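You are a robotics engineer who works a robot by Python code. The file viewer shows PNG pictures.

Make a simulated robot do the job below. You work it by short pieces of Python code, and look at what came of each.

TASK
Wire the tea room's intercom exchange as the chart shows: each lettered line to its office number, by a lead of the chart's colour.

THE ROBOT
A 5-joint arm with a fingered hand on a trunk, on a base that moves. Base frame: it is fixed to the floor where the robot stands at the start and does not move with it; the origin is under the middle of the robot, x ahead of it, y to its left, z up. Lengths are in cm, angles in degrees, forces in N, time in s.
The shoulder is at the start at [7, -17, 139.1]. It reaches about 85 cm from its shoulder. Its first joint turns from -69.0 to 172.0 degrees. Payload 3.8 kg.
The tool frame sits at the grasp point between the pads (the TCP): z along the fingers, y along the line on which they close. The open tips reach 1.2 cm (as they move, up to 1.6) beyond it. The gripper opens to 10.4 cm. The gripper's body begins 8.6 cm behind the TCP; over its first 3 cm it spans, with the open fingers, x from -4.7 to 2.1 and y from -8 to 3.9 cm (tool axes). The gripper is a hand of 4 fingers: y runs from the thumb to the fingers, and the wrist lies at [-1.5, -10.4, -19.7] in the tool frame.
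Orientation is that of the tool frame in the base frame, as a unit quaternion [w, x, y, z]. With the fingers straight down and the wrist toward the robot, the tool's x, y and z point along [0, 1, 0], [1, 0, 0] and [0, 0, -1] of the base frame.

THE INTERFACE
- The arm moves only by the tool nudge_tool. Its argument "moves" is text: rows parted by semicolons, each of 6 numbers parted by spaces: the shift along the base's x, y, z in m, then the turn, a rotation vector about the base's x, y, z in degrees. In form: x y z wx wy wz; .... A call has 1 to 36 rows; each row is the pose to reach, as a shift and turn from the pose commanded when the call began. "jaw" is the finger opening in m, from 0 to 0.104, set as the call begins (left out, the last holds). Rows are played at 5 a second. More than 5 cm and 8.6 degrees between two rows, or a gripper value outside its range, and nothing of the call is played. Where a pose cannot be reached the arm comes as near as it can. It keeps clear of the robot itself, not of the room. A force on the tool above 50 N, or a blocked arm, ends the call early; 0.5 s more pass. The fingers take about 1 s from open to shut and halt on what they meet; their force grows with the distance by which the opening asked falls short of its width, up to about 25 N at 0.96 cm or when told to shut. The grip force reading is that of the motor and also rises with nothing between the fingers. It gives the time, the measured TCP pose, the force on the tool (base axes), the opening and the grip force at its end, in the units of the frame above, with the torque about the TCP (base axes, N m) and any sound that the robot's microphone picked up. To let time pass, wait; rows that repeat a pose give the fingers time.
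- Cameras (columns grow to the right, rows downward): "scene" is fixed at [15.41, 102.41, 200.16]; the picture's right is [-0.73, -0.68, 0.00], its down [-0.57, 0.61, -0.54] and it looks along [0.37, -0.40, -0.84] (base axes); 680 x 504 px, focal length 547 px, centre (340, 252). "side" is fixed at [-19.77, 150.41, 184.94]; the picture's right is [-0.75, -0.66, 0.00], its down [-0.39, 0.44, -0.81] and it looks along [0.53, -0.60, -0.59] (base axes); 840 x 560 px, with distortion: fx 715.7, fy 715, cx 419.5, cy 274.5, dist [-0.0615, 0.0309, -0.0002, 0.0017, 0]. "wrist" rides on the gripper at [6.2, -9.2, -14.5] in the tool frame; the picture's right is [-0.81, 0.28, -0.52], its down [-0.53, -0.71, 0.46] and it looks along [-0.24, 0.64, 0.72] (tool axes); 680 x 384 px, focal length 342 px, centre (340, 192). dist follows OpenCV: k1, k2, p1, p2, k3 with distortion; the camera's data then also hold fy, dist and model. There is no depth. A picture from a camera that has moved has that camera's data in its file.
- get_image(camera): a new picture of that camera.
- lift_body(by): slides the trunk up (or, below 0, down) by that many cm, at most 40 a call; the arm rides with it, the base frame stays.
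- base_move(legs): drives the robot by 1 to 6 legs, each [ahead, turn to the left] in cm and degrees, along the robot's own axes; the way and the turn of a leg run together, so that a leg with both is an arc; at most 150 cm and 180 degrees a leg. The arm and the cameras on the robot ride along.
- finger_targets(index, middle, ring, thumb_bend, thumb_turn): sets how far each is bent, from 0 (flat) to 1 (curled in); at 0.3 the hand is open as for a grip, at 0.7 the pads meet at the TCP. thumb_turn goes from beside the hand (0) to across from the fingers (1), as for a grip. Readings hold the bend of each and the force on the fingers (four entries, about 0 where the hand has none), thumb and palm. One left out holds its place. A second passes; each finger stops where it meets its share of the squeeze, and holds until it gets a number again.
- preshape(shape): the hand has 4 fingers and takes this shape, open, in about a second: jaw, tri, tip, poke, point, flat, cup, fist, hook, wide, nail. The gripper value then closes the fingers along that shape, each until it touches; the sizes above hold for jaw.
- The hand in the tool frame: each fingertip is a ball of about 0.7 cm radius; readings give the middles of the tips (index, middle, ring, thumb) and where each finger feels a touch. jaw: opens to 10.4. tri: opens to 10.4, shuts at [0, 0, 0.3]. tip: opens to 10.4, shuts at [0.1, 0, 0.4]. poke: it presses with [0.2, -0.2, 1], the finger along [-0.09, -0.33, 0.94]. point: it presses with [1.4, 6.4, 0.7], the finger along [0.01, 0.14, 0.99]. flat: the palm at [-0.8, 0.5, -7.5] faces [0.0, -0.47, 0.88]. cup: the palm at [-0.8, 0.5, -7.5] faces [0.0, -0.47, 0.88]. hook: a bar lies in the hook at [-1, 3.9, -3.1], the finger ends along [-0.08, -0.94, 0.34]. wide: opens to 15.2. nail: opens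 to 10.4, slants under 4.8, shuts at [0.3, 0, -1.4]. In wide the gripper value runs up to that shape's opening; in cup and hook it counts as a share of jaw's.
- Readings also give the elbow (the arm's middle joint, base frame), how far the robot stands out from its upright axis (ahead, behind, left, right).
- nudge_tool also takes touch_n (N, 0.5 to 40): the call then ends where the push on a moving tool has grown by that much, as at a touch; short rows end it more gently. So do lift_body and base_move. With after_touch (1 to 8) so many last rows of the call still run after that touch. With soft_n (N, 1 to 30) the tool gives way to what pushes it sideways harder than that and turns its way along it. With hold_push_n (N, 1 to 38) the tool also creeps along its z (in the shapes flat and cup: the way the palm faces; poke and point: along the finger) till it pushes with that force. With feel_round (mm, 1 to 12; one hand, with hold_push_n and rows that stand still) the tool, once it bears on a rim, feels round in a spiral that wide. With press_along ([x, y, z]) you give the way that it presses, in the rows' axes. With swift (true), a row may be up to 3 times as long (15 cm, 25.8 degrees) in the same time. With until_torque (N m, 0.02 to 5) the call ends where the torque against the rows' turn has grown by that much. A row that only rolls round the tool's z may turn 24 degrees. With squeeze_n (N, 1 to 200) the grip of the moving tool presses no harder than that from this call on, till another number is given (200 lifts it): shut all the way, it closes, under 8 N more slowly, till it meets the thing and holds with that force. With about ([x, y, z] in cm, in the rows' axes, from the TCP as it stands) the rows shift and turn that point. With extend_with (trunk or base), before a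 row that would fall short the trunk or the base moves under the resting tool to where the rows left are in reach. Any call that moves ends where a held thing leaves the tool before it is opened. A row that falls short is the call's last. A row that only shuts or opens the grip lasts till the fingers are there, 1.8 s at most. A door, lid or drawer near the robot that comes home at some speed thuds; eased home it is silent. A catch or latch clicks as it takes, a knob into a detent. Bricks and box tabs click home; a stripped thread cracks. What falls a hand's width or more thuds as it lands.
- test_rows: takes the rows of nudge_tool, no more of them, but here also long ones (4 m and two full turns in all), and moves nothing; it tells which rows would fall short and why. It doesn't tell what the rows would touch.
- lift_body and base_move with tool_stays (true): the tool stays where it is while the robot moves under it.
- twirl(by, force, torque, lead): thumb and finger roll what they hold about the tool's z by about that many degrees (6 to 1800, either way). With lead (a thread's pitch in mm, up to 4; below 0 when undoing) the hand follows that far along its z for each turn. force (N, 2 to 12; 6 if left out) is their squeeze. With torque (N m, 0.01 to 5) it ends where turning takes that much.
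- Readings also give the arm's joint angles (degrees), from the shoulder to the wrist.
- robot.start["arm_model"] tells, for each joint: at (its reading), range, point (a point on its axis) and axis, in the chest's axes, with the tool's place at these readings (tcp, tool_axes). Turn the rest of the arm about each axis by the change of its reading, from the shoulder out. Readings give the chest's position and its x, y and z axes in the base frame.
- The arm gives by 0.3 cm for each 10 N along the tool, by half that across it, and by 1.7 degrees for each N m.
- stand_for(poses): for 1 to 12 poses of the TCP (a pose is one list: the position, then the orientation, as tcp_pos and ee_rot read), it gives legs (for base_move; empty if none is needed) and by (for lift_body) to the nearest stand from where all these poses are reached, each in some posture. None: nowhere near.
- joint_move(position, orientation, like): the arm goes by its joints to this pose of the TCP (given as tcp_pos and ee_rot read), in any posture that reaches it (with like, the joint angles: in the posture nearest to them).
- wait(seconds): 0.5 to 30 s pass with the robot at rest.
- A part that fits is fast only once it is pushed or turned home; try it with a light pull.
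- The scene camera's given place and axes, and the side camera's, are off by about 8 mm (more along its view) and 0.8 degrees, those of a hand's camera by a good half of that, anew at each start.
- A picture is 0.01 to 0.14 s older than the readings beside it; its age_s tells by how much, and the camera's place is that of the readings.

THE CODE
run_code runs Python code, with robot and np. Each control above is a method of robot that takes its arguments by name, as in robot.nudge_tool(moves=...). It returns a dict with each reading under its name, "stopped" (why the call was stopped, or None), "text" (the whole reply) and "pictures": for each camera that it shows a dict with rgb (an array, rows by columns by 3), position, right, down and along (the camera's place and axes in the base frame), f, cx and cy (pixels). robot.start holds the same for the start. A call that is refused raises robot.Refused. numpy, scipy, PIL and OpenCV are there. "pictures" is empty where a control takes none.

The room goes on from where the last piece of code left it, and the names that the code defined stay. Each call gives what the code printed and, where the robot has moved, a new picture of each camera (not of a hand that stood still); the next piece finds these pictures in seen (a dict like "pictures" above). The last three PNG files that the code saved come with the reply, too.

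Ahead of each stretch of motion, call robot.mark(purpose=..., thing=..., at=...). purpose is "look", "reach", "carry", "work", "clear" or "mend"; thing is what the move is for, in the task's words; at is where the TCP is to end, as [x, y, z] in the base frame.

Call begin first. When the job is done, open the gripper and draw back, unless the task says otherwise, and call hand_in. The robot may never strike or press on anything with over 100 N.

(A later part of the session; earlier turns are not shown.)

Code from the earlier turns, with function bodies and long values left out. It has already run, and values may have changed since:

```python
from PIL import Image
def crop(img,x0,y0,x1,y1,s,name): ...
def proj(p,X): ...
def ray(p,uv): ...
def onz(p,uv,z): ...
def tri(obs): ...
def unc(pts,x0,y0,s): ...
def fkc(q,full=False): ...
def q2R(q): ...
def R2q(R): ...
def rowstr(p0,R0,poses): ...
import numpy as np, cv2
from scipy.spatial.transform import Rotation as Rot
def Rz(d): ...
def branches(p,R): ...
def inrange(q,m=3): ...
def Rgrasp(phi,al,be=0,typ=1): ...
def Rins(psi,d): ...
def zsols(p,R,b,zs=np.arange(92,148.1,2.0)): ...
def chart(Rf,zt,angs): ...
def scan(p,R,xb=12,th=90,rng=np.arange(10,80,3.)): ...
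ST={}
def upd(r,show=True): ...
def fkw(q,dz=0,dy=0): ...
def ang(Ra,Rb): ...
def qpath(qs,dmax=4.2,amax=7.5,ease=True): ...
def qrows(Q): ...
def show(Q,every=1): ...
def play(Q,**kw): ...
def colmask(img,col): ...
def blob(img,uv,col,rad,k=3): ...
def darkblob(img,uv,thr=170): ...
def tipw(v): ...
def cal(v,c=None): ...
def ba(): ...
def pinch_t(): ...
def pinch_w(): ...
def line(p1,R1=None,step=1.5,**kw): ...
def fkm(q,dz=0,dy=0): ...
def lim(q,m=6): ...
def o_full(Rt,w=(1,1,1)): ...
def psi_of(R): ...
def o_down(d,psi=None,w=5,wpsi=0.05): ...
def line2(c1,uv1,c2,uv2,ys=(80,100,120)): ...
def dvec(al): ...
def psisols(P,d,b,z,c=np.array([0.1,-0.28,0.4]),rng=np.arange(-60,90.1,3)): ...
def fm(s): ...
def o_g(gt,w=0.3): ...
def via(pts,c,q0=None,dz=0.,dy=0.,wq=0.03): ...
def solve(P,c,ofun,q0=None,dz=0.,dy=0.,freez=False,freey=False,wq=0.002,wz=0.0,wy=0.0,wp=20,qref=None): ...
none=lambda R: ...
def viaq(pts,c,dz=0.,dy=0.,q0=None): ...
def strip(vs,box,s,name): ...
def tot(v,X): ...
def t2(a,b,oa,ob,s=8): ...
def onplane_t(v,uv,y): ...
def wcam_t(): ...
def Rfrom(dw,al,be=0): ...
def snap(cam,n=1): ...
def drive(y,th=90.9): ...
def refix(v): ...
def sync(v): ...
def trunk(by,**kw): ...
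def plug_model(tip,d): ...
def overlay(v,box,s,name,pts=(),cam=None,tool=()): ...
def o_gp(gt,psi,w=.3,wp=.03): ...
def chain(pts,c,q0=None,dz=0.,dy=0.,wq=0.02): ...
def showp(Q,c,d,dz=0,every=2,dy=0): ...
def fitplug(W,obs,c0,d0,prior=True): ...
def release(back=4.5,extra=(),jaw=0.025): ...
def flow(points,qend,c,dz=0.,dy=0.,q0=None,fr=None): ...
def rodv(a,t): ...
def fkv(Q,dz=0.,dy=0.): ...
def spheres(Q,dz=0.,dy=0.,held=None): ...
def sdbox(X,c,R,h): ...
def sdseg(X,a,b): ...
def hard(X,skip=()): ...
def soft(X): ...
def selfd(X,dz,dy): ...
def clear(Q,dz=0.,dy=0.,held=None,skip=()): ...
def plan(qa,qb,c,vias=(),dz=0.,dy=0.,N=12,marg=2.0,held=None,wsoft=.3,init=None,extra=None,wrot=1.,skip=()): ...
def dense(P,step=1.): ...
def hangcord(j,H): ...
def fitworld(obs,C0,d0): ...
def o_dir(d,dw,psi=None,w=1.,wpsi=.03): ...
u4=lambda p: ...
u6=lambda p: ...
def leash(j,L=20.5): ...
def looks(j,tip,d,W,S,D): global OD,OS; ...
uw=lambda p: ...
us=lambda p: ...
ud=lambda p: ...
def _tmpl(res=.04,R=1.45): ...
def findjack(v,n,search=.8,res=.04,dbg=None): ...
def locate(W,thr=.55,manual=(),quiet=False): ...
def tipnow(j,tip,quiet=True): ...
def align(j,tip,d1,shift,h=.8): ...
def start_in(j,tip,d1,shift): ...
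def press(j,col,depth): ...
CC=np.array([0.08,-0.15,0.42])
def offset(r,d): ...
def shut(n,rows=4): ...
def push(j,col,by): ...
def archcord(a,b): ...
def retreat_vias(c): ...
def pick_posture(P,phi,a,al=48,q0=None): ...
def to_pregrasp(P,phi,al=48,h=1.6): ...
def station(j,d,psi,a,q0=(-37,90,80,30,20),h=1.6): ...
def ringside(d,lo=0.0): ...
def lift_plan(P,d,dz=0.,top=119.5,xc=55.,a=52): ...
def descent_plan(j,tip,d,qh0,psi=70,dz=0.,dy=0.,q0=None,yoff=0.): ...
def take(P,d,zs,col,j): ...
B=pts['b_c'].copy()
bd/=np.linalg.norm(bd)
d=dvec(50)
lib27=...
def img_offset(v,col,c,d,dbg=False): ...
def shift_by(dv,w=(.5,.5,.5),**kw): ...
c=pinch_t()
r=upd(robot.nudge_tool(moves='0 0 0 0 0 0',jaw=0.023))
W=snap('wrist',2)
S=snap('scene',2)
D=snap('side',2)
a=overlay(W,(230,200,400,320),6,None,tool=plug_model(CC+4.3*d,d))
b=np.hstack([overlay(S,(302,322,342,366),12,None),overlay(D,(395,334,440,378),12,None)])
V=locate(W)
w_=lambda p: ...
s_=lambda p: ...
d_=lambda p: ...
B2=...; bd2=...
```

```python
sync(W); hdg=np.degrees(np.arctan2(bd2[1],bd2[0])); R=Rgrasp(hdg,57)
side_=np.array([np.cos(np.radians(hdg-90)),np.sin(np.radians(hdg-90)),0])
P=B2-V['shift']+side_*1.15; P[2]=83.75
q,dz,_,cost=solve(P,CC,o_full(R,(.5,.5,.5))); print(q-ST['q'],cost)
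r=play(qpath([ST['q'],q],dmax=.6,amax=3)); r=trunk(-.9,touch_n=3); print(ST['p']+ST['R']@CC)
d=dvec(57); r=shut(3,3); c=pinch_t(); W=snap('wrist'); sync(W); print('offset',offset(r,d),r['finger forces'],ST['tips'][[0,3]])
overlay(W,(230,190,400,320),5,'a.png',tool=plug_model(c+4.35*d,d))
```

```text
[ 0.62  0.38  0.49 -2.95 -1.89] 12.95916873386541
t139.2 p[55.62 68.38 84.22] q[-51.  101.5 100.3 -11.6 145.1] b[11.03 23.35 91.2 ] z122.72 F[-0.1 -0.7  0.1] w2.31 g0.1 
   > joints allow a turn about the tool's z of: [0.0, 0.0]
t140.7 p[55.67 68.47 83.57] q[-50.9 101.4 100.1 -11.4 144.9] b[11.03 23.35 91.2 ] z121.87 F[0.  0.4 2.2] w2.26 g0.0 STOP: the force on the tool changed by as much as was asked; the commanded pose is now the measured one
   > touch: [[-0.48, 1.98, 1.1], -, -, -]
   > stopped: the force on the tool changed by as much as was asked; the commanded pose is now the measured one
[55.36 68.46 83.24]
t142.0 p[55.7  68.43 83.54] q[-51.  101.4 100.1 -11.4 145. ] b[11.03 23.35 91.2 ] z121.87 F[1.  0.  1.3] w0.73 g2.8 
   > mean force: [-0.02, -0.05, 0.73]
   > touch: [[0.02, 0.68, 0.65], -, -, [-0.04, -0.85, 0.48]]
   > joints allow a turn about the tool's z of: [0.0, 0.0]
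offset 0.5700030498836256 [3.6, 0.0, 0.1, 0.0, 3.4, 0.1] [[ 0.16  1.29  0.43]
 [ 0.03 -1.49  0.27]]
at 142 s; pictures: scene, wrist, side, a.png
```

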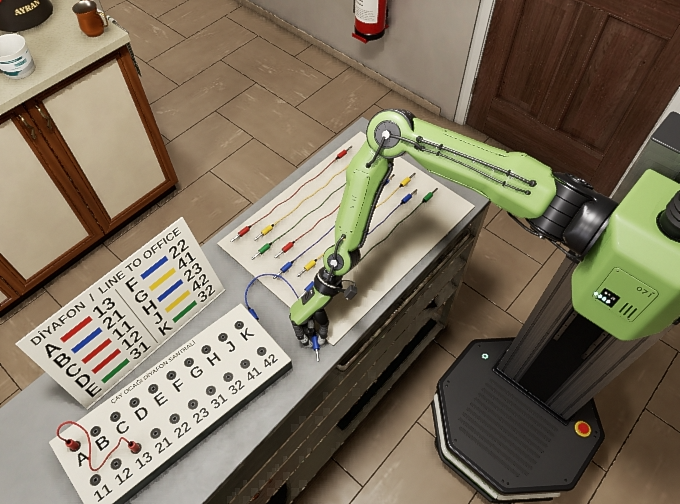

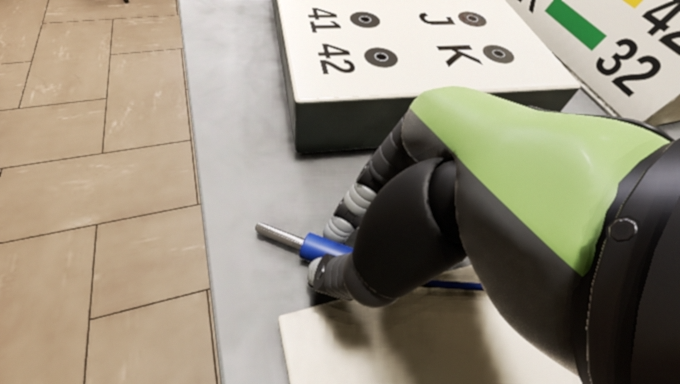

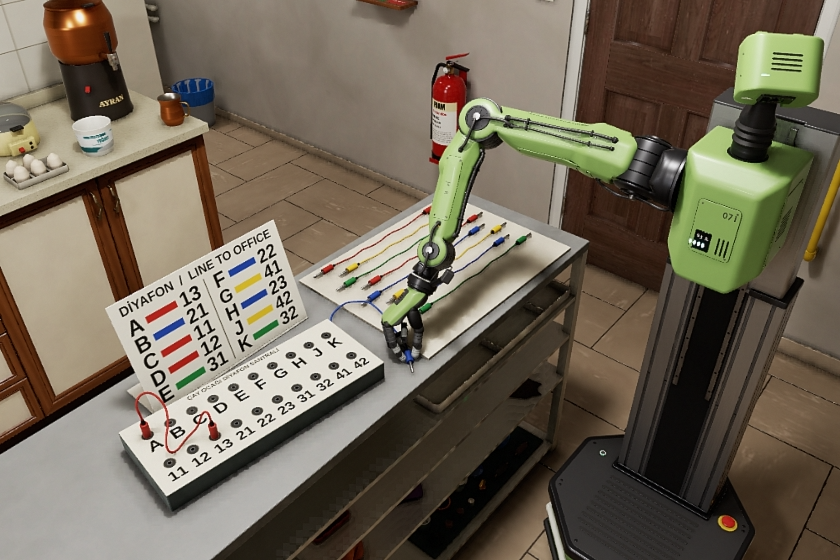

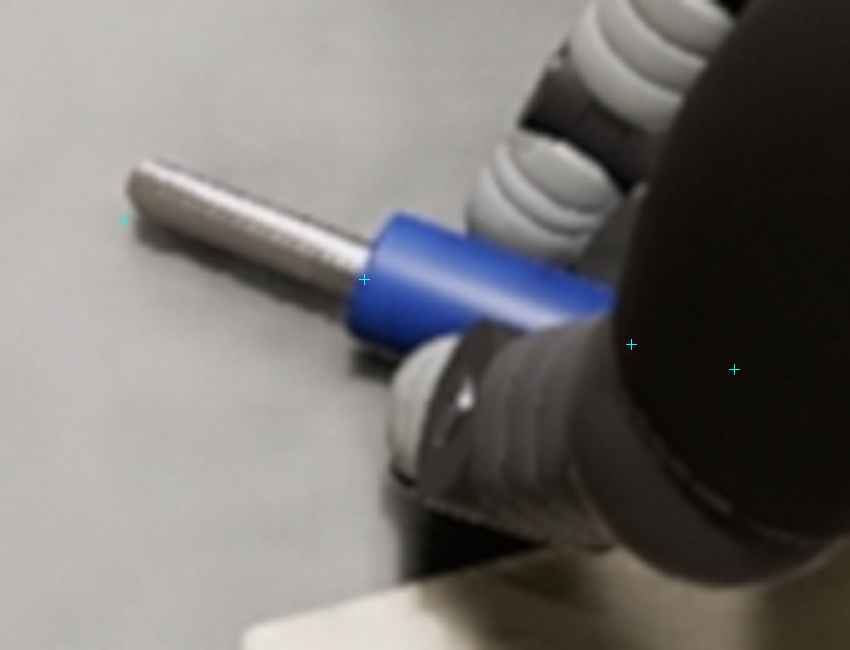

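```python
print(onz(cal(W),[(186,100),(200,200),(218,350)],82.3))
P0=pinch_w(); print(P0, ST['R'][:,1],ST['R'][:,2])
for hd_,yy in ((165,69.5),(175,69.5),(175,72),(175,67)):
    q,dz,_,cost=solve([48.8,yy,83.4],c,o_full(Rgrasp(hd_,60)),freez=True); print(hd_,yy,np.round(q),round(dz,1),round(cost,2))
    q,dz,_,cost=solve([48.8,yy,83.4],c,o_full(Rgrasp(hd_,60))); p,Rq=fkm(q); print('   fixed trunk',np.round(q),Rot.from_matrix(Rq@Rgrasp(hd_,60).T).as_rotvec(degrees=True))
```

```text
[[48.87 82.85 82.3 ]
 [49.22 73.81 82.3 ]
 [49.42 65.24 82.3 ]]
[55.57 68.38 83.13] [ 0.55  0.83 -0.09] [-0.4   0.17 -0.9 ]
165 69.5 [-43.  98. 105.  -2. 130.] -3.7 0.0
   fixed trunk [-57. 121. 105. -12. 150.] [-13.54  -9.23  -4.9 ]
175 69.5 [-43. 101. 100.  10. 126.] -5.1 0.0
   fixed trunk [-58. 123. 102.  -5. 144.] [-13.44 -13.49  -6.11]
175 72 [-41. 106.  98.  12. 131.] -8.2 0.0
   fixed trunk [-61. 130.  98.  -6. 152.] [-14.87 -16.32  -7.75]
175 67 [-45.  96. 101.   9. 121.] -2.3 0.0
   fixed trunk [-53. 109. 105.  -5. 131.] [-8.21 -9.17 -4.77]
at 142 s; pictures: none, as the robot has not moved
```

```python
def o_level(hd_,al,wy=.3):
    Rt=Rgrasp(hd_,al)
    return lambda R: np.r_[np.degrees(R[2,1]+.04)*1.,np.degrees((R@dvec(al))[2])*.3,Rot.from_matrix(R@Rt.T).as_rotvec(degrees=True)[2]*wy]
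qs=chain([([53.5,68.3,83.3],o_level(153,57)),([51,67.6,83.3],o_level(160,57)),([48.7,66.9,83.3],o_level(168,57))],c,wq=.005)
Q=qpath(qs,dmax=.9,amax=3); 
for q in Q:
    p,Rq=fkm(q); print(np.round(q),p+Rq@c,'pin',Rq@dvec(57),'y',Rq[:,1])
```

```text
[-51. 102. 101. -13. 144.] [55.13 68.41 83.18] pin [-0.83  0.53 -0.15] y [ 0.54  0.84 -0.08]
[-51. 103. 103. -16. 143.] [54.26 68.4  83.28] pin [-0.84  0.51 -0.18] y [ 0.53  0.85 -0.06]
[-51. 104. 105. -17. 142.] [53.39 68.26 83.33] pin [-0.85  0.48 -0.19] y [ 0.5   0.86 -0.06]
[-51. 104. 106. -16. 141.] [52.53 68.04 83.34] pin [-0.87  0.45 -0.2 ] y [ 0.47  0.88 -0.06]
[-52. 105. 107. -16. 139.] [51.67 67.78 83.33] pin [-0.89  0.41 -0.21] y [ 0.44  0.9  -0.07]
[-52. 105. 108. -16. 138.] [50.82 67.53 83.33] pin [-0.9   0.37 -0.22] y [ 0.4   0.91 -0.07]
[-52. 107. 109. -16. 136.] [49.97 67.28 83.34] pin [-0.91  0.33 -0.24] y [ 0.36  0.93 -0.07]
[-53. 108. 110. -16. 135.] [49.13 67.01 83.34] pin [-0.92  0.29 -0.26] y [ 0.32  0.95 -0.08]
[-53. 109. 110. -17. 134.] [48.71 66.88 83.34] pin [-0.93  0.26 -0.27] y [ 0.29  0.95 -0.08]
at 142 s; pictures: none, as the robot has not moved
```

```python
r=play(Q); print(offset(r,d)); Wh=snap('wrist')
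if not r['stopped']: r=upd(robot.nudge_tool(moves='0 0 0 0 0 0',jaw=0.023))
W=snap('wrist'); sync(W); S=snap('scene'); D=snap('side'); c=CC
def looksat(P,tip,d,W,S,D,pts=()):
    global OS,OD
    twm=np.r_[W['tp']+plug_model(tip,d)@W['tR'].T,np.reshape(pts,(-1,3))]
    a=overlay(W,(190,195,370,295),6,None,pts=pts,tool=plug_model(tip,d)); ims=[]; org=[]
    for v in (S,D):
        u=np.round(proj(cal(v),P)[0]).astype(int); h,w=v['rgb'].shape[:2]; x0=int(np.clip(u[0]-22,0,w-45)); y0=int(np.clip(u[1]-22,0,h-45)); org.append((x0,y0))
        ims.append(overlay(v,(x0,y0,x0+45,y0+45),12,None,pts=twm))
    OS,OD=org; Image.fromarray(np.vstack([a,np.hstack(ims)])).save('a.png')
looksat(pinch_w(),CC+4.35*d,d,W,S,D)
```

```text
t146.6 p[48.9  67.04 83.65] q[-52.9 108.8 110.1 -16.2 134.5] b[11.03 23.35 91.2 ] z121.98 F[-0.4 -0.7 -0.1] w0.77 g3.3 
   > touch: [[0.01, 0.66, 0.62], -, -, [-0.01, -0.8, 0.47]]
   > joints allow a turn about the tool's z of: [0.0, 0.0]
0.45877744654468033
t148.0 p[48.93 67.05 83.67] q[-52.9 108.7 110.  -16.2 134.6] b[11.03 23.35 91.2 ] z121.98 F[0.5 0.  0.3] w2.26 g0.0 
   > mean force: [0.03, 0.04, 0.05]
   > joints allow a turn about the tool's z of: [0.0, 0.0]
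at 148 s; pictures: scene, wrist, side, a.png
```

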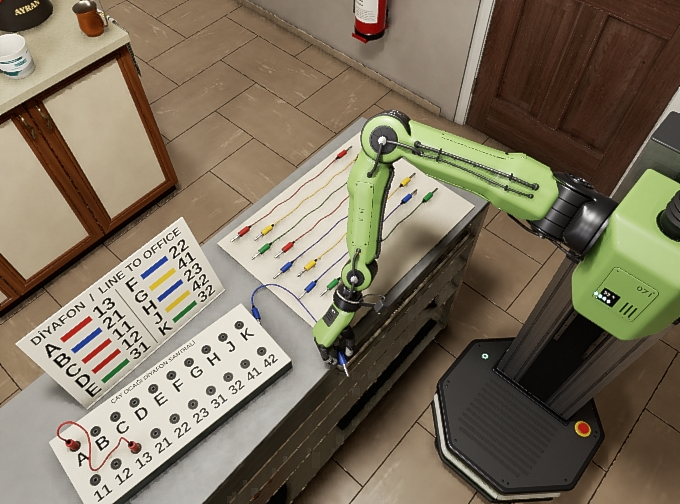

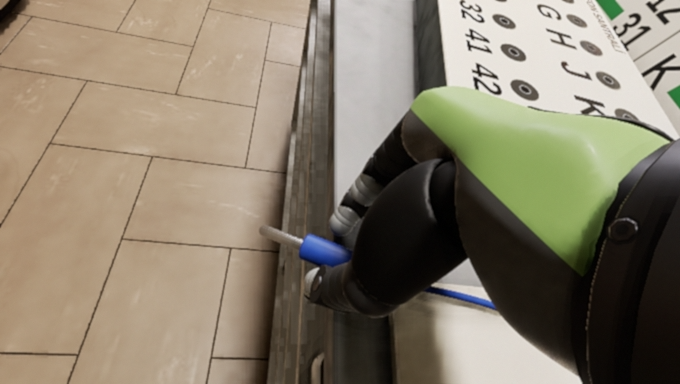

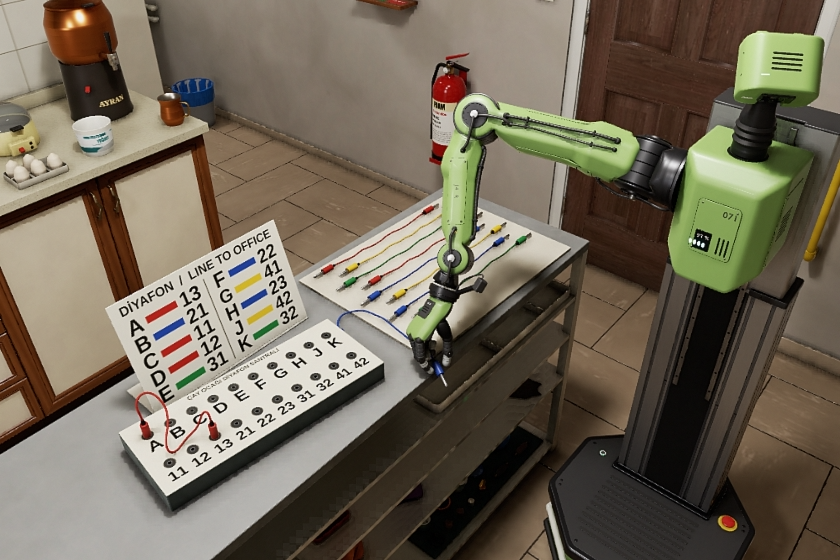

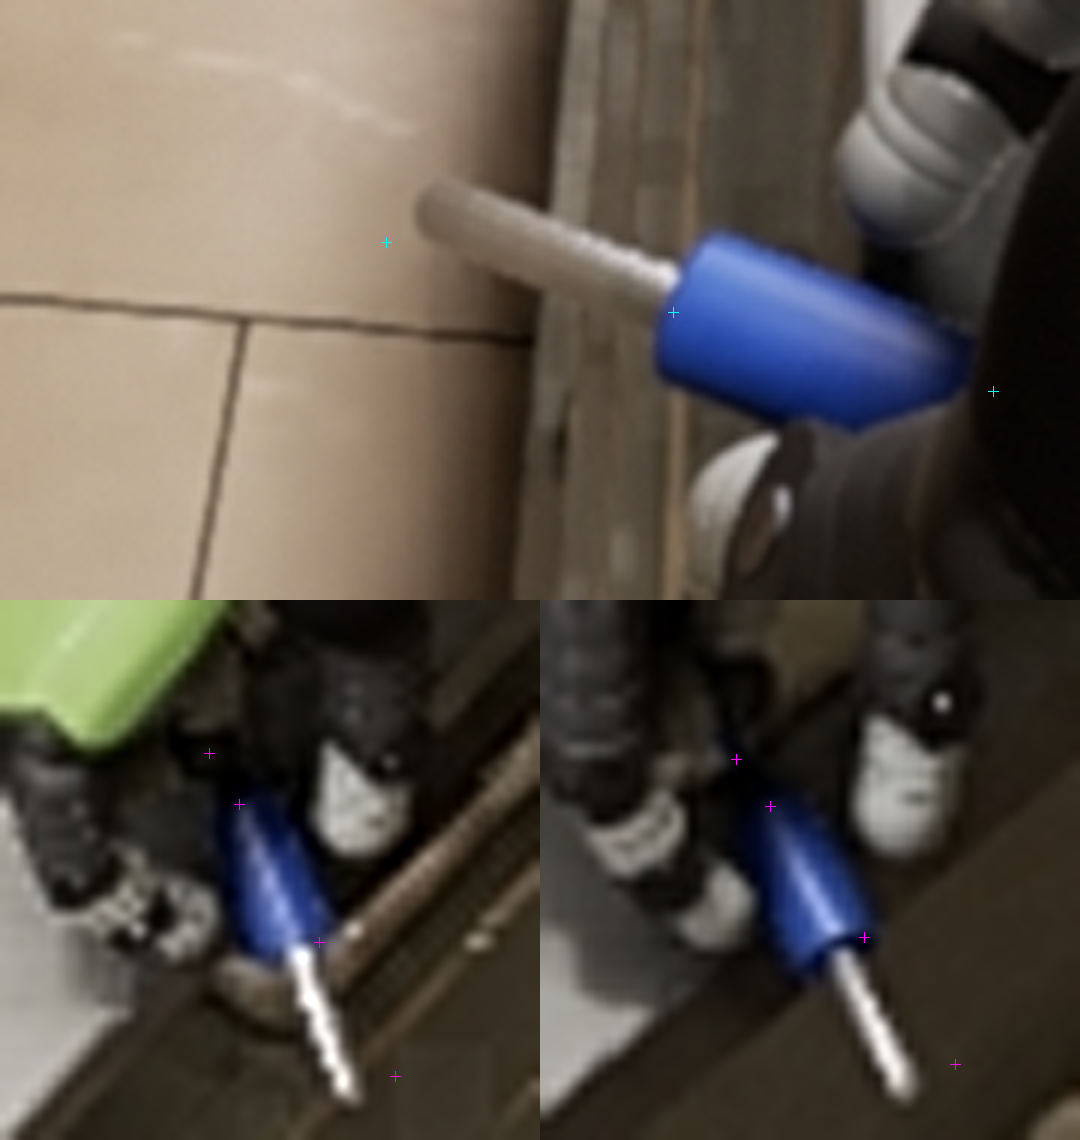

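```python
V=locate(W)
B3,bd3=fitworld([(V,0,uw((416,203)),.8),(V,2.85,uw((692,305)),1.),(S,0,us((350,1100)),.4),(S,2.85,us((294,945)),.5),(S,5.85,us((245,800)),.8),(D,0,ud((908,1098)),.4),(D,2.85,ud((838,950)),.4),(D,None,ud((770,810)),.5)],pinch_w(),[-.85,.45,-.25])
print('tool',tot(V,B3),V['tR'].T@bd3)
print(onz(cal(V),[(333,20),(334,150)],82.3))
Bw=B3-V['shift']
for be in (0,8,16):
    R=Rfrom(bd3,50,be); q,dz,_,cost=solve(Bw,CC,o_full(R),freez=True); P=Bw-R@CC
    print(be,np.round(q),round(dz,1),'idx nail open/closed',P+R@[-.5,2,1.12],P+R@[-.4,1.25,1.2],'thumb',P+R@[-.5,-2.1,1.18],P+R@[-.45,-1.45,1.2])
```

```text
41 0.63 [-0.07  0.03]; 42 0.67 [-0.05  0.04]; 
shift [ 0.05 -0.03  0.    0.01  0.   -0.04] res [ 0.1 -0.  -0.1  0. ]
centre [48.74 66.84 82.88] dir [-0.87  0.39 -0.29] sd [0.04 0.05 0.11 0.26 0.14 0.08] res [ 2.8 -0.2 -0.8 -0.7  1.5 -0.8  1.1  1.4 -0.4  0.4  1.  -0.8  1.1  1.4 -0.1 -0.1 -0.1  0.2]
tool [-0.07  0.01  0.74] [0.82 0.14 0.55]
[[48.61 90.46 82.3 ]
 [49.03 74.74 82.3 ]]
0 [-47.  97. 113. -22. 131.] -1.2 idx nail open/closed [49.82 68.73 82.01] [49.4  68.1  81.98] thumb [48.1  65.   81.96] [48.32 65.62 81.96]
8 [-40.  83. 114. -23. 113.] -0.9 idx nail open/closed [49.78 68.86 82.31] [49.39 68.22 82.17] thumb [48.24 65.11 81.71] [48.43 65.73 81.79]
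16 [-34.  65. 110. -19.  91.] 2.0 idx nail open/closed [49.72 68.96 82.61] [49.36 68.32 82.38] thumb [48.38 65.25 81.48] [48.54 65.86 81.65]
at 148 s; pictures: none, as the robot has not moved
```

```python
R=Rfrom(bd3,50,13); g=R@np.array([-np.cos(np.radians(50)),0,np.sin(np.radians(50))])
q,_,_,cost=solve(Bw+bd3*.1+g*.05,CC,lambda Rq:np.r_[np.degrees(Rq@dvec(50)-bd3)*.5,np.degrees(Rq[2,1]-R[2,1])*.3]); p,Rq=fkm(q); print(np.round(q),cost,Rq[:,1],Rq.T@bd3)
r=play(qpath([ST['q'],q],dmax=.6,amax=4),touch_n=3); d=dvec(50)
W0=snap('wrist')
r=shut(5.5,4); c=pinch_t(); W=snap('wrist'); sync(W); print('offset',offset(r,d),r['finger forces'],ST['tips'][[0,3]])
Image.fromarray(np.vstack([overlay(v,(240,205,380,290),5,None,tool=plug_model(cc+4.3*d,d)) for v,cc in((W0,CC),(W,c))])).save('a.png')
```

```text
[-56. 112. 112. -24. 148.] 18.439300458508328 [ 0.47  0.88 -0.11] [ 0.81 -0.03  0.58]
t149.4 p[48.96 67.11 83.59] q[-54.4 110.8 111.7 -21.6 143.2] b[11.03 23.35 91.2 ] z121.93 F[-0.5  0.9  0.4] w2.30 g0.0 STOP: stopped in row 4: the force on the tool changed by as much as was asked; the commanded pose now lies on the row's line, as far along as the tool got
   > touch: [[-0.6, 1.92, 1.07], -, -, -]
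   > joints allow a turn about the tool's z of: [0.0, 0.0]
   > stopped in row 4: the force on the tool changed by as much as was asked; the commanded pose now lies on the row's line, as far along as the tool got
t151.2 p[48.94 67.12 83.59] q[-54.5 110.9 111.7 -21.6 143.2] b[11.03 23.35 91.2 ] z121.94 F[-0.1  0.   0.5] w1.09 g5.7 
   > mean force: [-0.12, 0.09, 0.44]
   > touch: [[0.04, 0.74, 0.54], -, -, [-0.1, -0.69, 0.43]]
   > joints allow a turn about the tool's z of: [0.0, 0.0]
offset 0.43152410784879075 [4.2, 0.0, 0.1, 0.0, 4.5, 0.0] [[ 0.13  1.05  0.4 ]
 [ 0.   -1.26  0.26]]
at 151 s; pictures: scene, wrist, side, a.png
```

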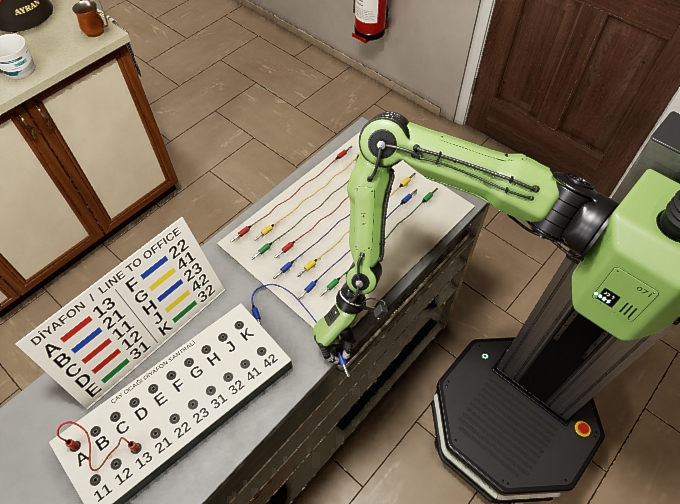

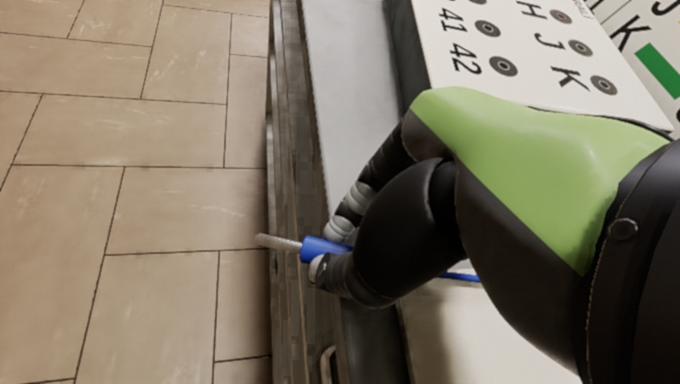

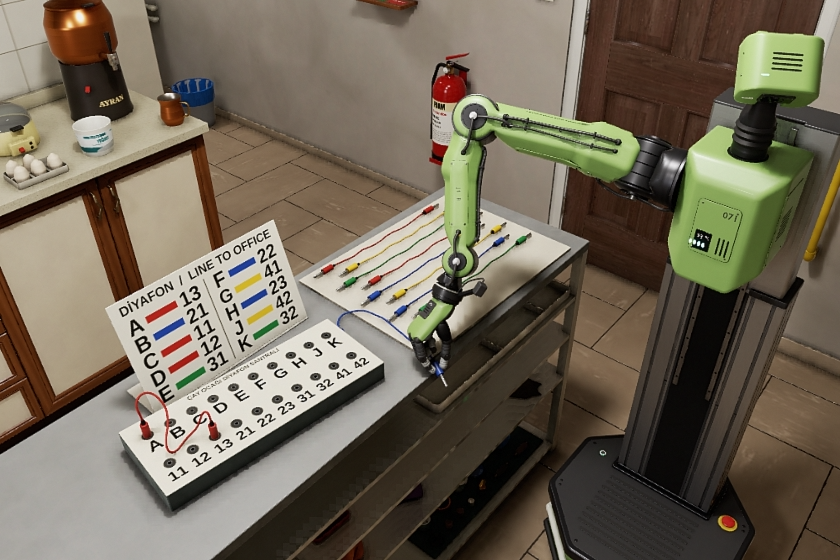

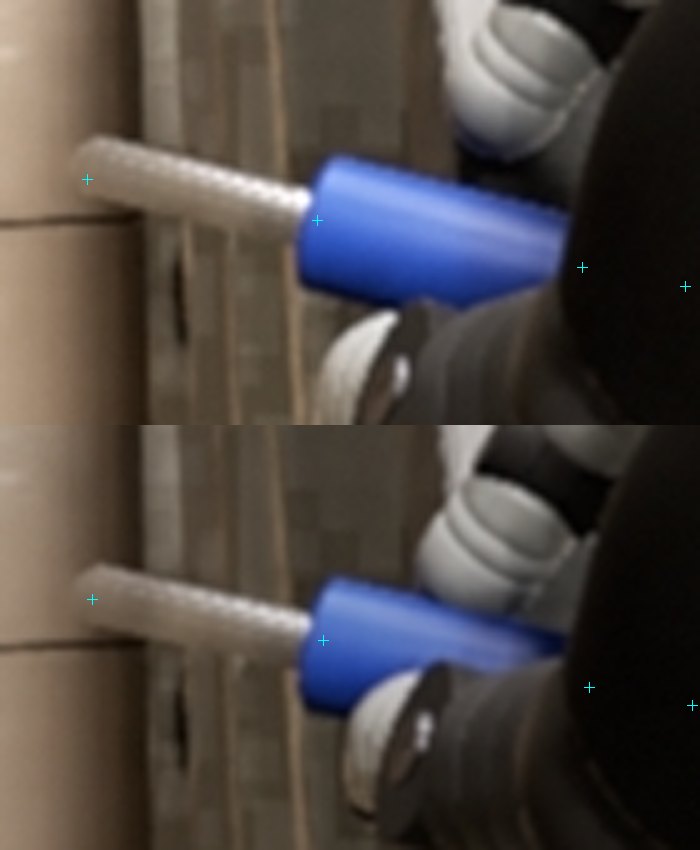

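```python
import inspect
import types
import time
from PIL import Image
W=snap('wrist',3);S=snap('side',3);D=snap('scene',3)
print(type(W),list(W.keys()))
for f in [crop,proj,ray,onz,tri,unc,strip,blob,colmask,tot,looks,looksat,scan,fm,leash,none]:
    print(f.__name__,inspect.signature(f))
Image.fromarray(np.clip(W['rgb'],0,255).astype('uint8')).resize((1360,768),Image.LANCZOS).save('a.png')
Image.fromarray(np.clip(S['rgb'],0,255).astype('uint8')).resize((1680,1120),Image.LANCZOS).save('b.png')
Image.fromarray(np.clip(D['rgb'],0,255).astype('uint8')).resize((1360,1008),Image.LANCZOS).save('c.png')
```

```text
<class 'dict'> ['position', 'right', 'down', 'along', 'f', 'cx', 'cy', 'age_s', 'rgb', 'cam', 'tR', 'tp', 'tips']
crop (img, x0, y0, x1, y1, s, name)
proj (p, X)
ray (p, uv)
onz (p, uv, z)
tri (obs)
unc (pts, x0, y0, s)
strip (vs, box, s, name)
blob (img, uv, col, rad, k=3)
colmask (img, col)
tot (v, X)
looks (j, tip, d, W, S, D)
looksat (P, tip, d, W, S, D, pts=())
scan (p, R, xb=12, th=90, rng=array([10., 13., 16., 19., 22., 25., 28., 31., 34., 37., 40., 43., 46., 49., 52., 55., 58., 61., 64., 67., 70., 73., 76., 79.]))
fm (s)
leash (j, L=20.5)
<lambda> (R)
at 151 s; pictures: a.png, b.png, c.png
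```

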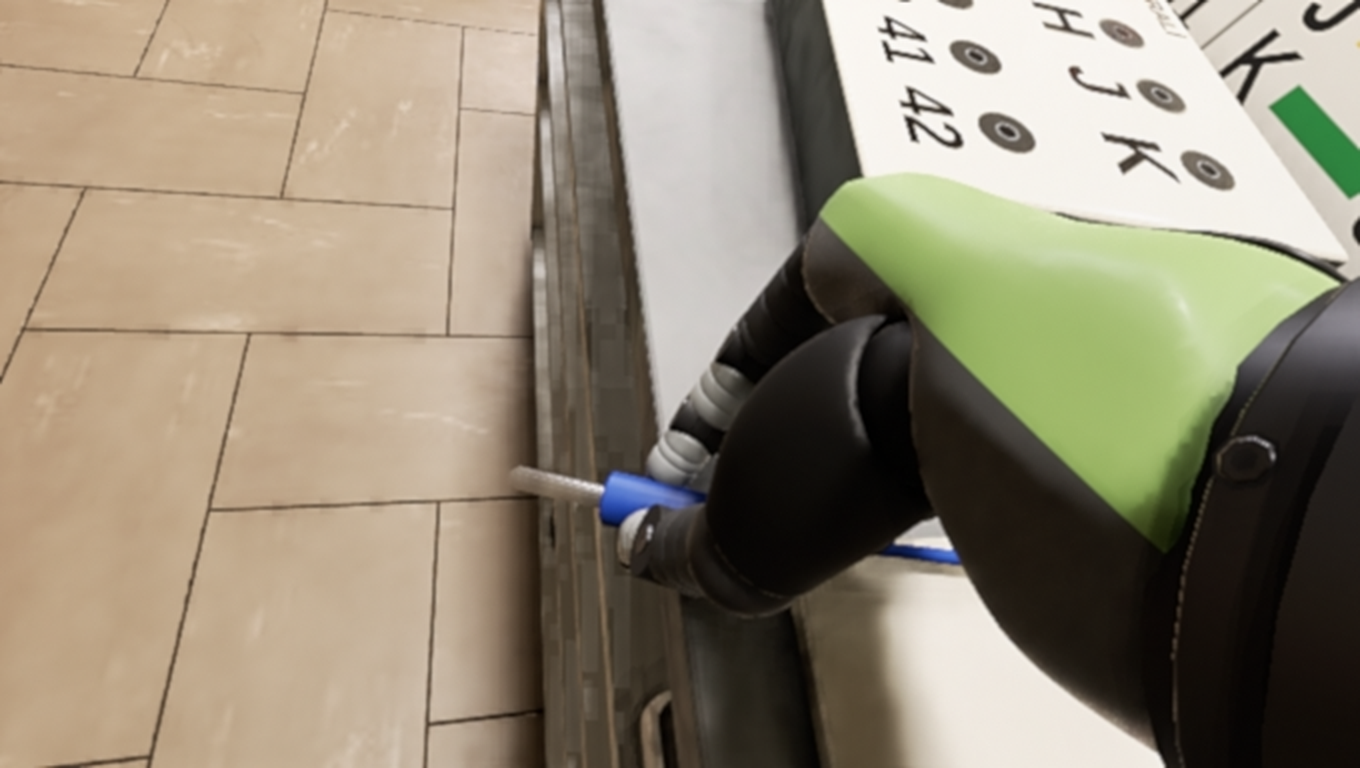

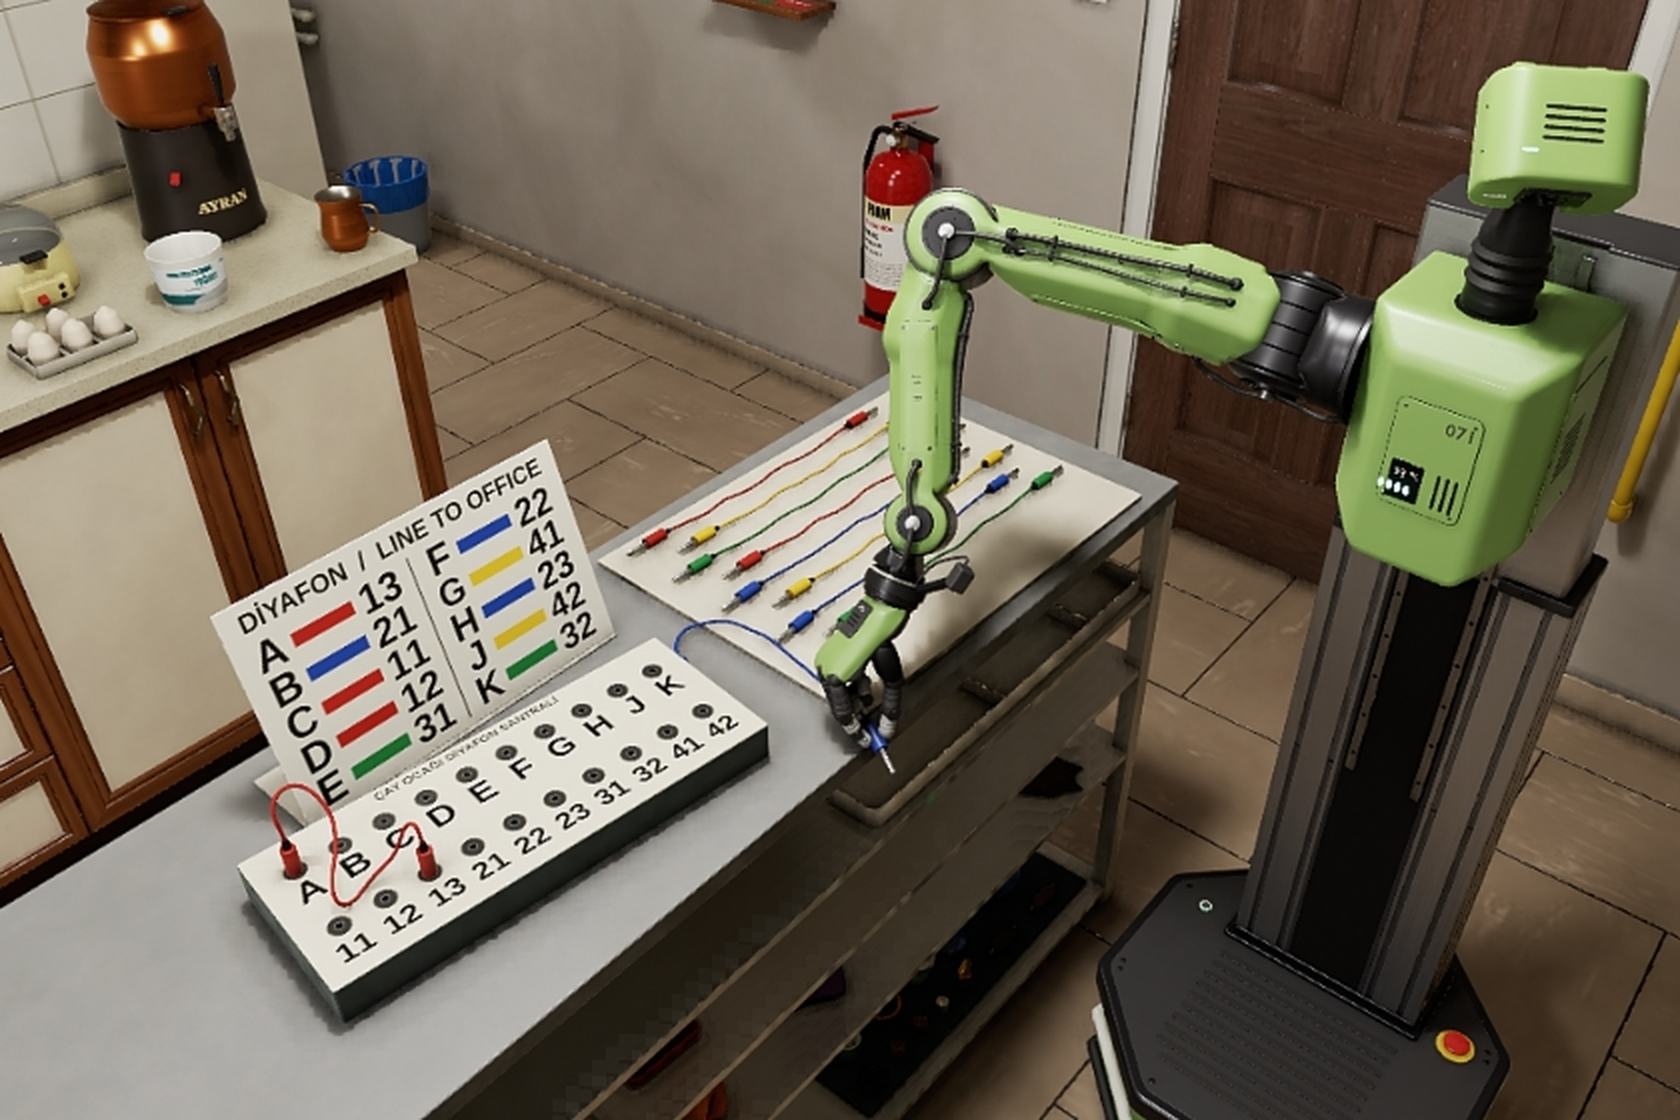

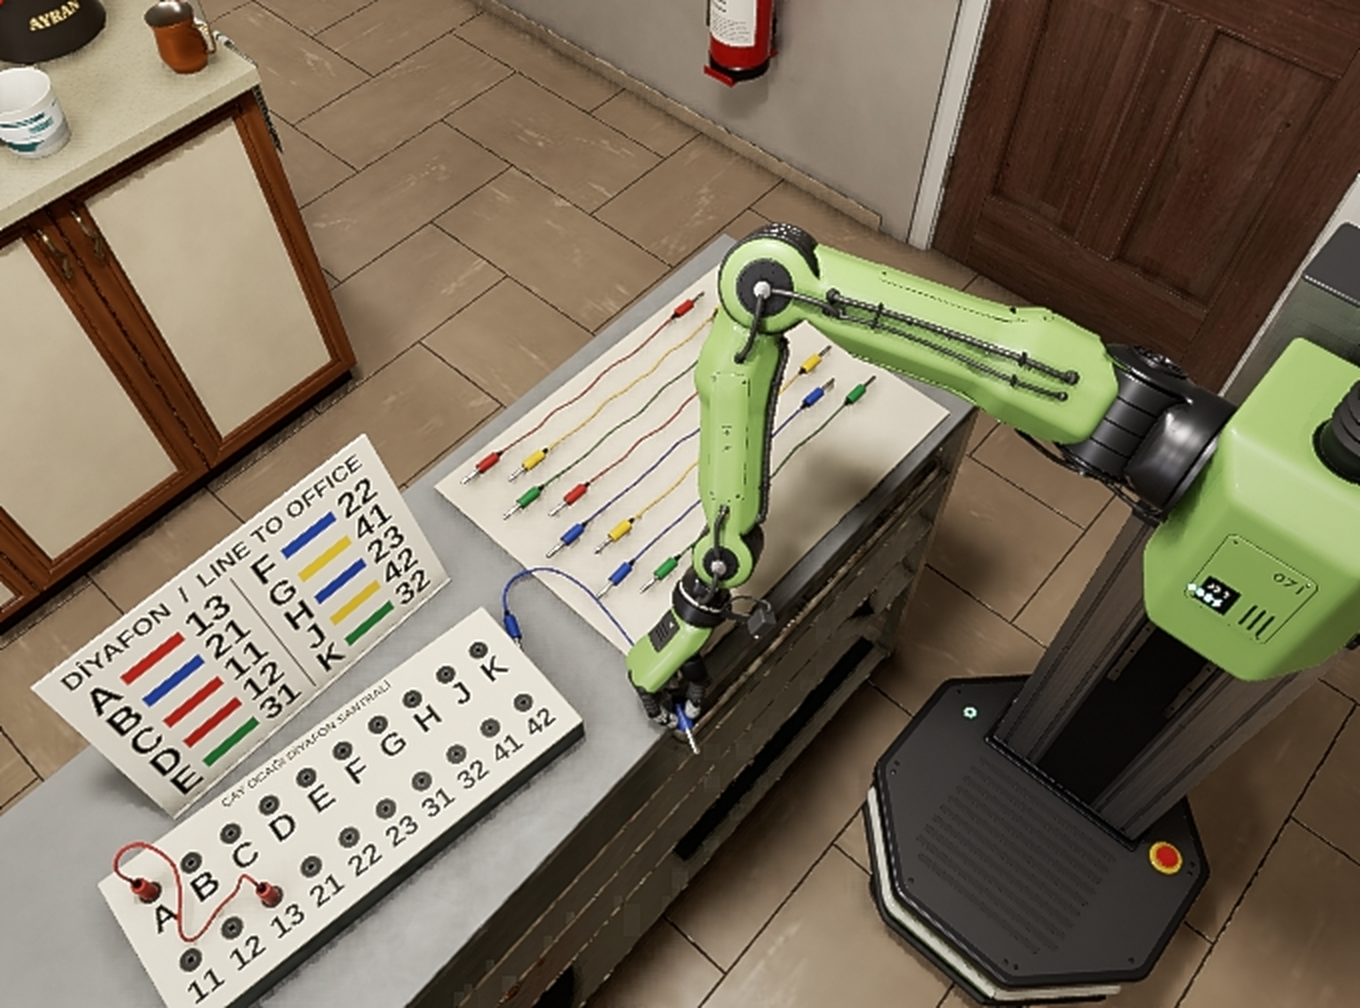

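```python
import dis
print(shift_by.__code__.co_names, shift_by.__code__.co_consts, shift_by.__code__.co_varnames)
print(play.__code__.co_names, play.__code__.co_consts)
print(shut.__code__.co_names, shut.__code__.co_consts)
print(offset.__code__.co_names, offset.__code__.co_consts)
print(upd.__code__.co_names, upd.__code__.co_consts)
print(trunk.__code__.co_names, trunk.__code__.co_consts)
print(pinch_t(),pinch_w(),CC)
for t in ST['tips'][[0,3]]: print(ST['p']+ST['R']@t)
P=pinch_w()
for dv in [(-0.8,0.15,-0.05)]:
    q,dz,dy,c=solve(P+dv,pinch_t(),o_full(ST['R'],(.5,.5,.5)))
    print(q,c,ang(fkm(q)[1],ST['R']))
crop(W['rgb'],235,180,395,310,8,'a.png')
crop(S['rgb'],405,335,475,395,14,'b.png')
```

```text
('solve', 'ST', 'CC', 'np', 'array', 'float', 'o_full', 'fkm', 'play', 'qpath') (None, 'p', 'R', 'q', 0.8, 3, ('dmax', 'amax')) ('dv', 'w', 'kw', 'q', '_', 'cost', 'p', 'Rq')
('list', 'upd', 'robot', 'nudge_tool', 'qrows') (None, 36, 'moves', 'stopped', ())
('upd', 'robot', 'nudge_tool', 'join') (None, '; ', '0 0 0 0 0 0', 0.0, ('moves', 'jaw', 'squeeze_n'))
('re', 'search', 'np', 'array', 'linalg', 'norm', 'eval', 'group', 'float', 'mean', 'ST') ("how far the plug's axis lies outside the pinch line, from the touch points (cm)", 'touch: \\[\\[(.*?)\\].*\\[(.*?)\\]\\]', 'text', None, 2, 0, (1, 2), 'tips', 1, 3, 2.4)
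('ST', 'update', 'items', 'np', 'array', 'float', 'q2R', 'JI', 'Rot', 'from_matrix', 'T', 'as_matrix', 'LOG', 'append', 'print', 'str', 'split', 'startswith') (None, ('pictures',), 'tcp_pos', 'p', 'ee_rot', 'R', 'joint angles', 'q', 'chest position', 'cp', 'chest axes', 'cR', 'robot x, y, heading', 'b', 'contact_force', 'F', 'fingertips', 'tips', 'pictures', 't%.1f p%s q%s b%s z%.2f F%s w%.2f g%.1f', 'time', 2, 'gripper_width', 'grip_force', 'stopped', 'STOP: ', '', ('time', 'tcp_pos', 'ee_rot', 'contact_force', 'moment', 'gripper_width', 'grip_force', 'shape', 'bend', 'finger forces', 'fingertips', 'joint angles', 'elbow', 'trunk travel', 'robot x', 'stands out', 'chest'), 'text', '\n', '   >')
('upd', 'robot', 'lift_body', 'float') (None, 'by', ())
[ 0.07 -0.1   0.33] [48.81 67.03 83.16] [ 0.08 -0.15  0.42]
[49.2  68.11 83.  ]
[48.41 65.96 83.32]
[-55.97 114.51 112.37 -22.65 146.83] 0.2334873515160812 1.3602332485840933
at 151 s; pictures: a.png, b.png
```

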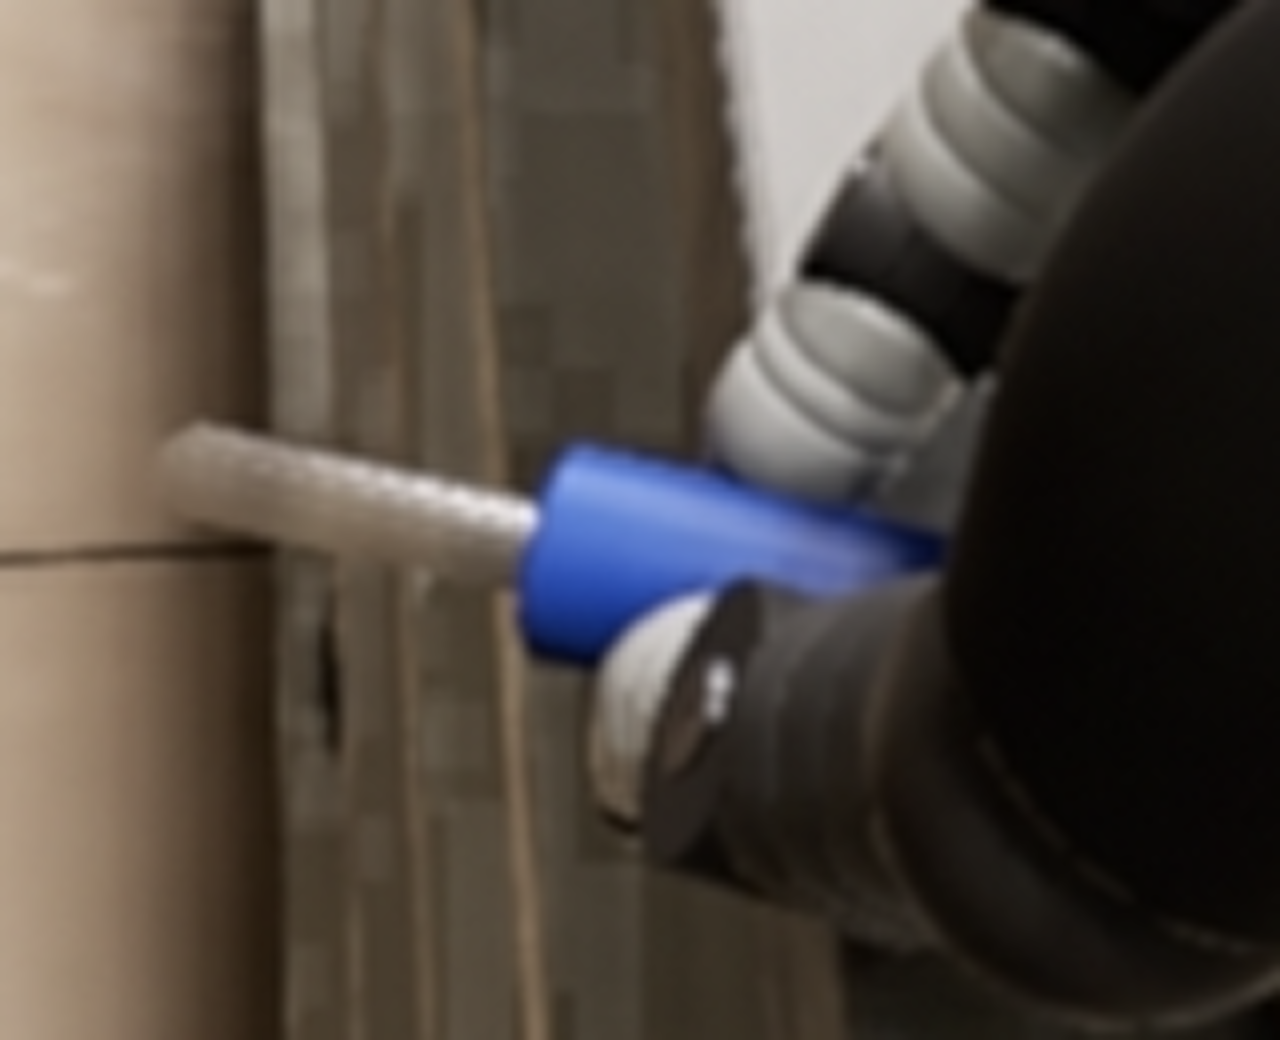

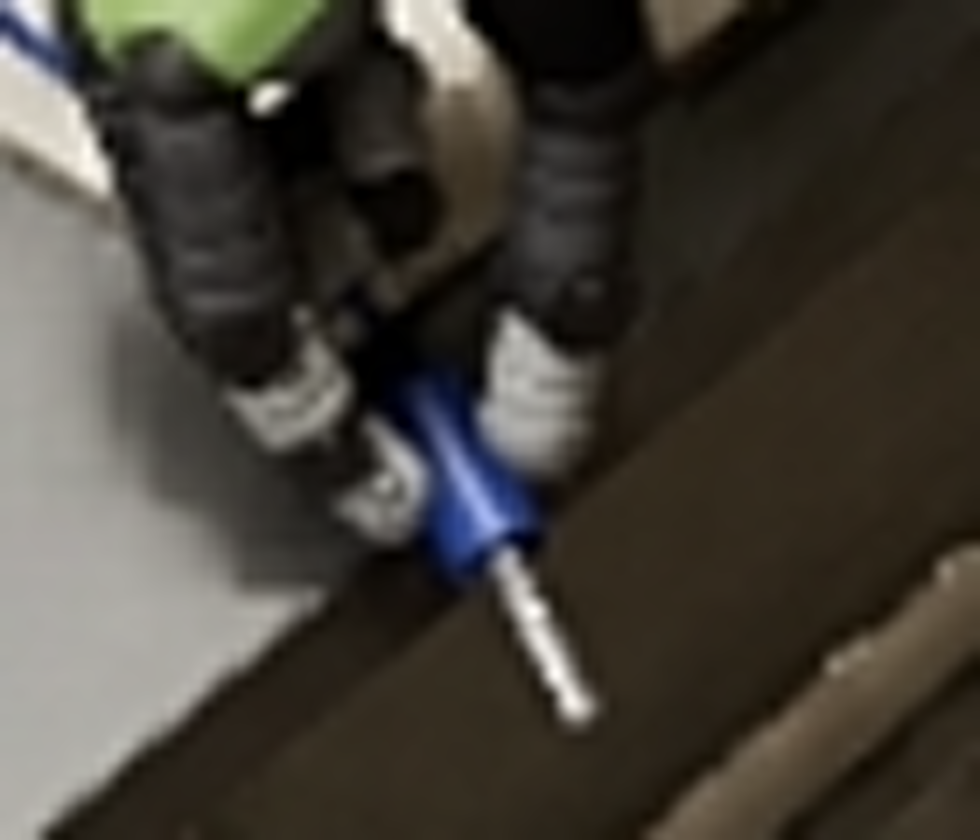

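```python
P=pinch_w();ct=pinch_t();R0=ST['R'].copy()
for yaw in (0,6,12):
  for fz in (False,True):
    Rt=Rz(yaw)@R0
    q,dz,dy,c=solve(P+(-0.55,0.05,-0.0),ct,o_full(Rt,(.5,.5,.5)),freez=fz,wz=0.05)
    p,R=fkm(q,dz)
    print(yaw,fz,q,round(dz,2),round(c,3),Rot.from_matrix(R@R0.T).as_rotvec(degrees=True),p+R@ST['tips'][0],p+R@ST['tips'][3])
```

```text
0 False [-55.29 112.93 112.3  -22.38 145.25] 0.0 0.071 [-0.73 -0.14 -0.11] [48.66 68.16 82.99] [47.86 66.01 83.34]
0 True [-54.5  111.68 112.64 -22.54 143.98] -0.2 0.0 [-0. -0. -0.] [48.65 68.16 83.  ] [47.86 66.01 83.32]
6 False [-55.02 113.19 110.06 -16.88 140.58] 0.0 0.371 [-1.61 -0.48  5.68] [48.55 68.19 82.97] [47.97 65.98 83.35]
6 True [-53.36 110.48 110.58 -16.78 137.92] -0.39 0.0 [-0. -0.  6.] [48.54 68.2  83.  ] [47.97 65.97 83.32]
12 False [-55.23 114.32 107.97 -12.02 136.72] 0.0 1.131 [-2.65 -1.19 11.28] [48.44 68.2  82.96] [48.07 65.95 83.38]
12 True [-52.58 110.   108.39 -10.94 132.62] -0.64 0.001 [-0. -0. 12.] [48.42 68.22 83.  ] [48.09 65.95 83.32]
at 151 s; pictures: none, as the robot has not moved
```

```python
Rt=Rz(10)@R0
q,dz,dy,c=solve(P+(-0.5,0.05,0.02),ct,o_full(Rt,(.5,.5,.5)))
robot.mark(purpose='mend',thing='blue lead',at=[float(x) for x in fkm(q)[0]])
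r=play(qpath([ST['q'],q],dmax=0.4,amax=3))
print(ST['text'].split('touch:')[1].split('\n')[0])
r=upd(robot.nudge_tool(moves='0 0 0 0 0 0; 0 0 0 0 0 0',jaw=0.02))
W=snap('wrist',3);S=snap('side',3);D=snap('scene',3)
for t in ST['tips'][[0,3]]: print(ST['p']+ST['R']@t)
crop(W['rgb'],235,180,395,310,8,'a.png')
crop(S['rgb'],405,335,475,395,14,'b.png')
crop(D['rgb'],310,325,380,385,14,'c.png')
```

```text
t152.5 p[48.27 67.18 83.48] q[-54.9 113.5 108.7 -13.7 137.3] b[11.03 23.35 91.2 ] z121.95 F[-0.4  0.3  0.4] w1.09 g5.3 
   > touch: [[-0.05, 0.66, 0.62], -, -, [-0.04, -0.67, 0.54]]
   > joints allow a turn about the tool's z of: [0.0, 0.0]
 [[-0.05, 0.66, 0.62], -, -, [-0.04, -0.67, 0.54]]
t154.0 p[48.27 67.15 83.46] q[-54.9 113.4 108.8 -13.7 137.3] b[11.03 23.35 91.2 ] z121.94 F[0.3 0.5 0.7] w1.89 g0.0 
   > mean force: [0.12, 0.04, 0.01]
   > joints allow a turn about the tool's z of: [0.0, 0.0]
[48.6  68.77 82.84]
[47.82 65.51 83.33]
at 154 s; pictures: scene, wrist, side, a.png, b.png, c.png
```

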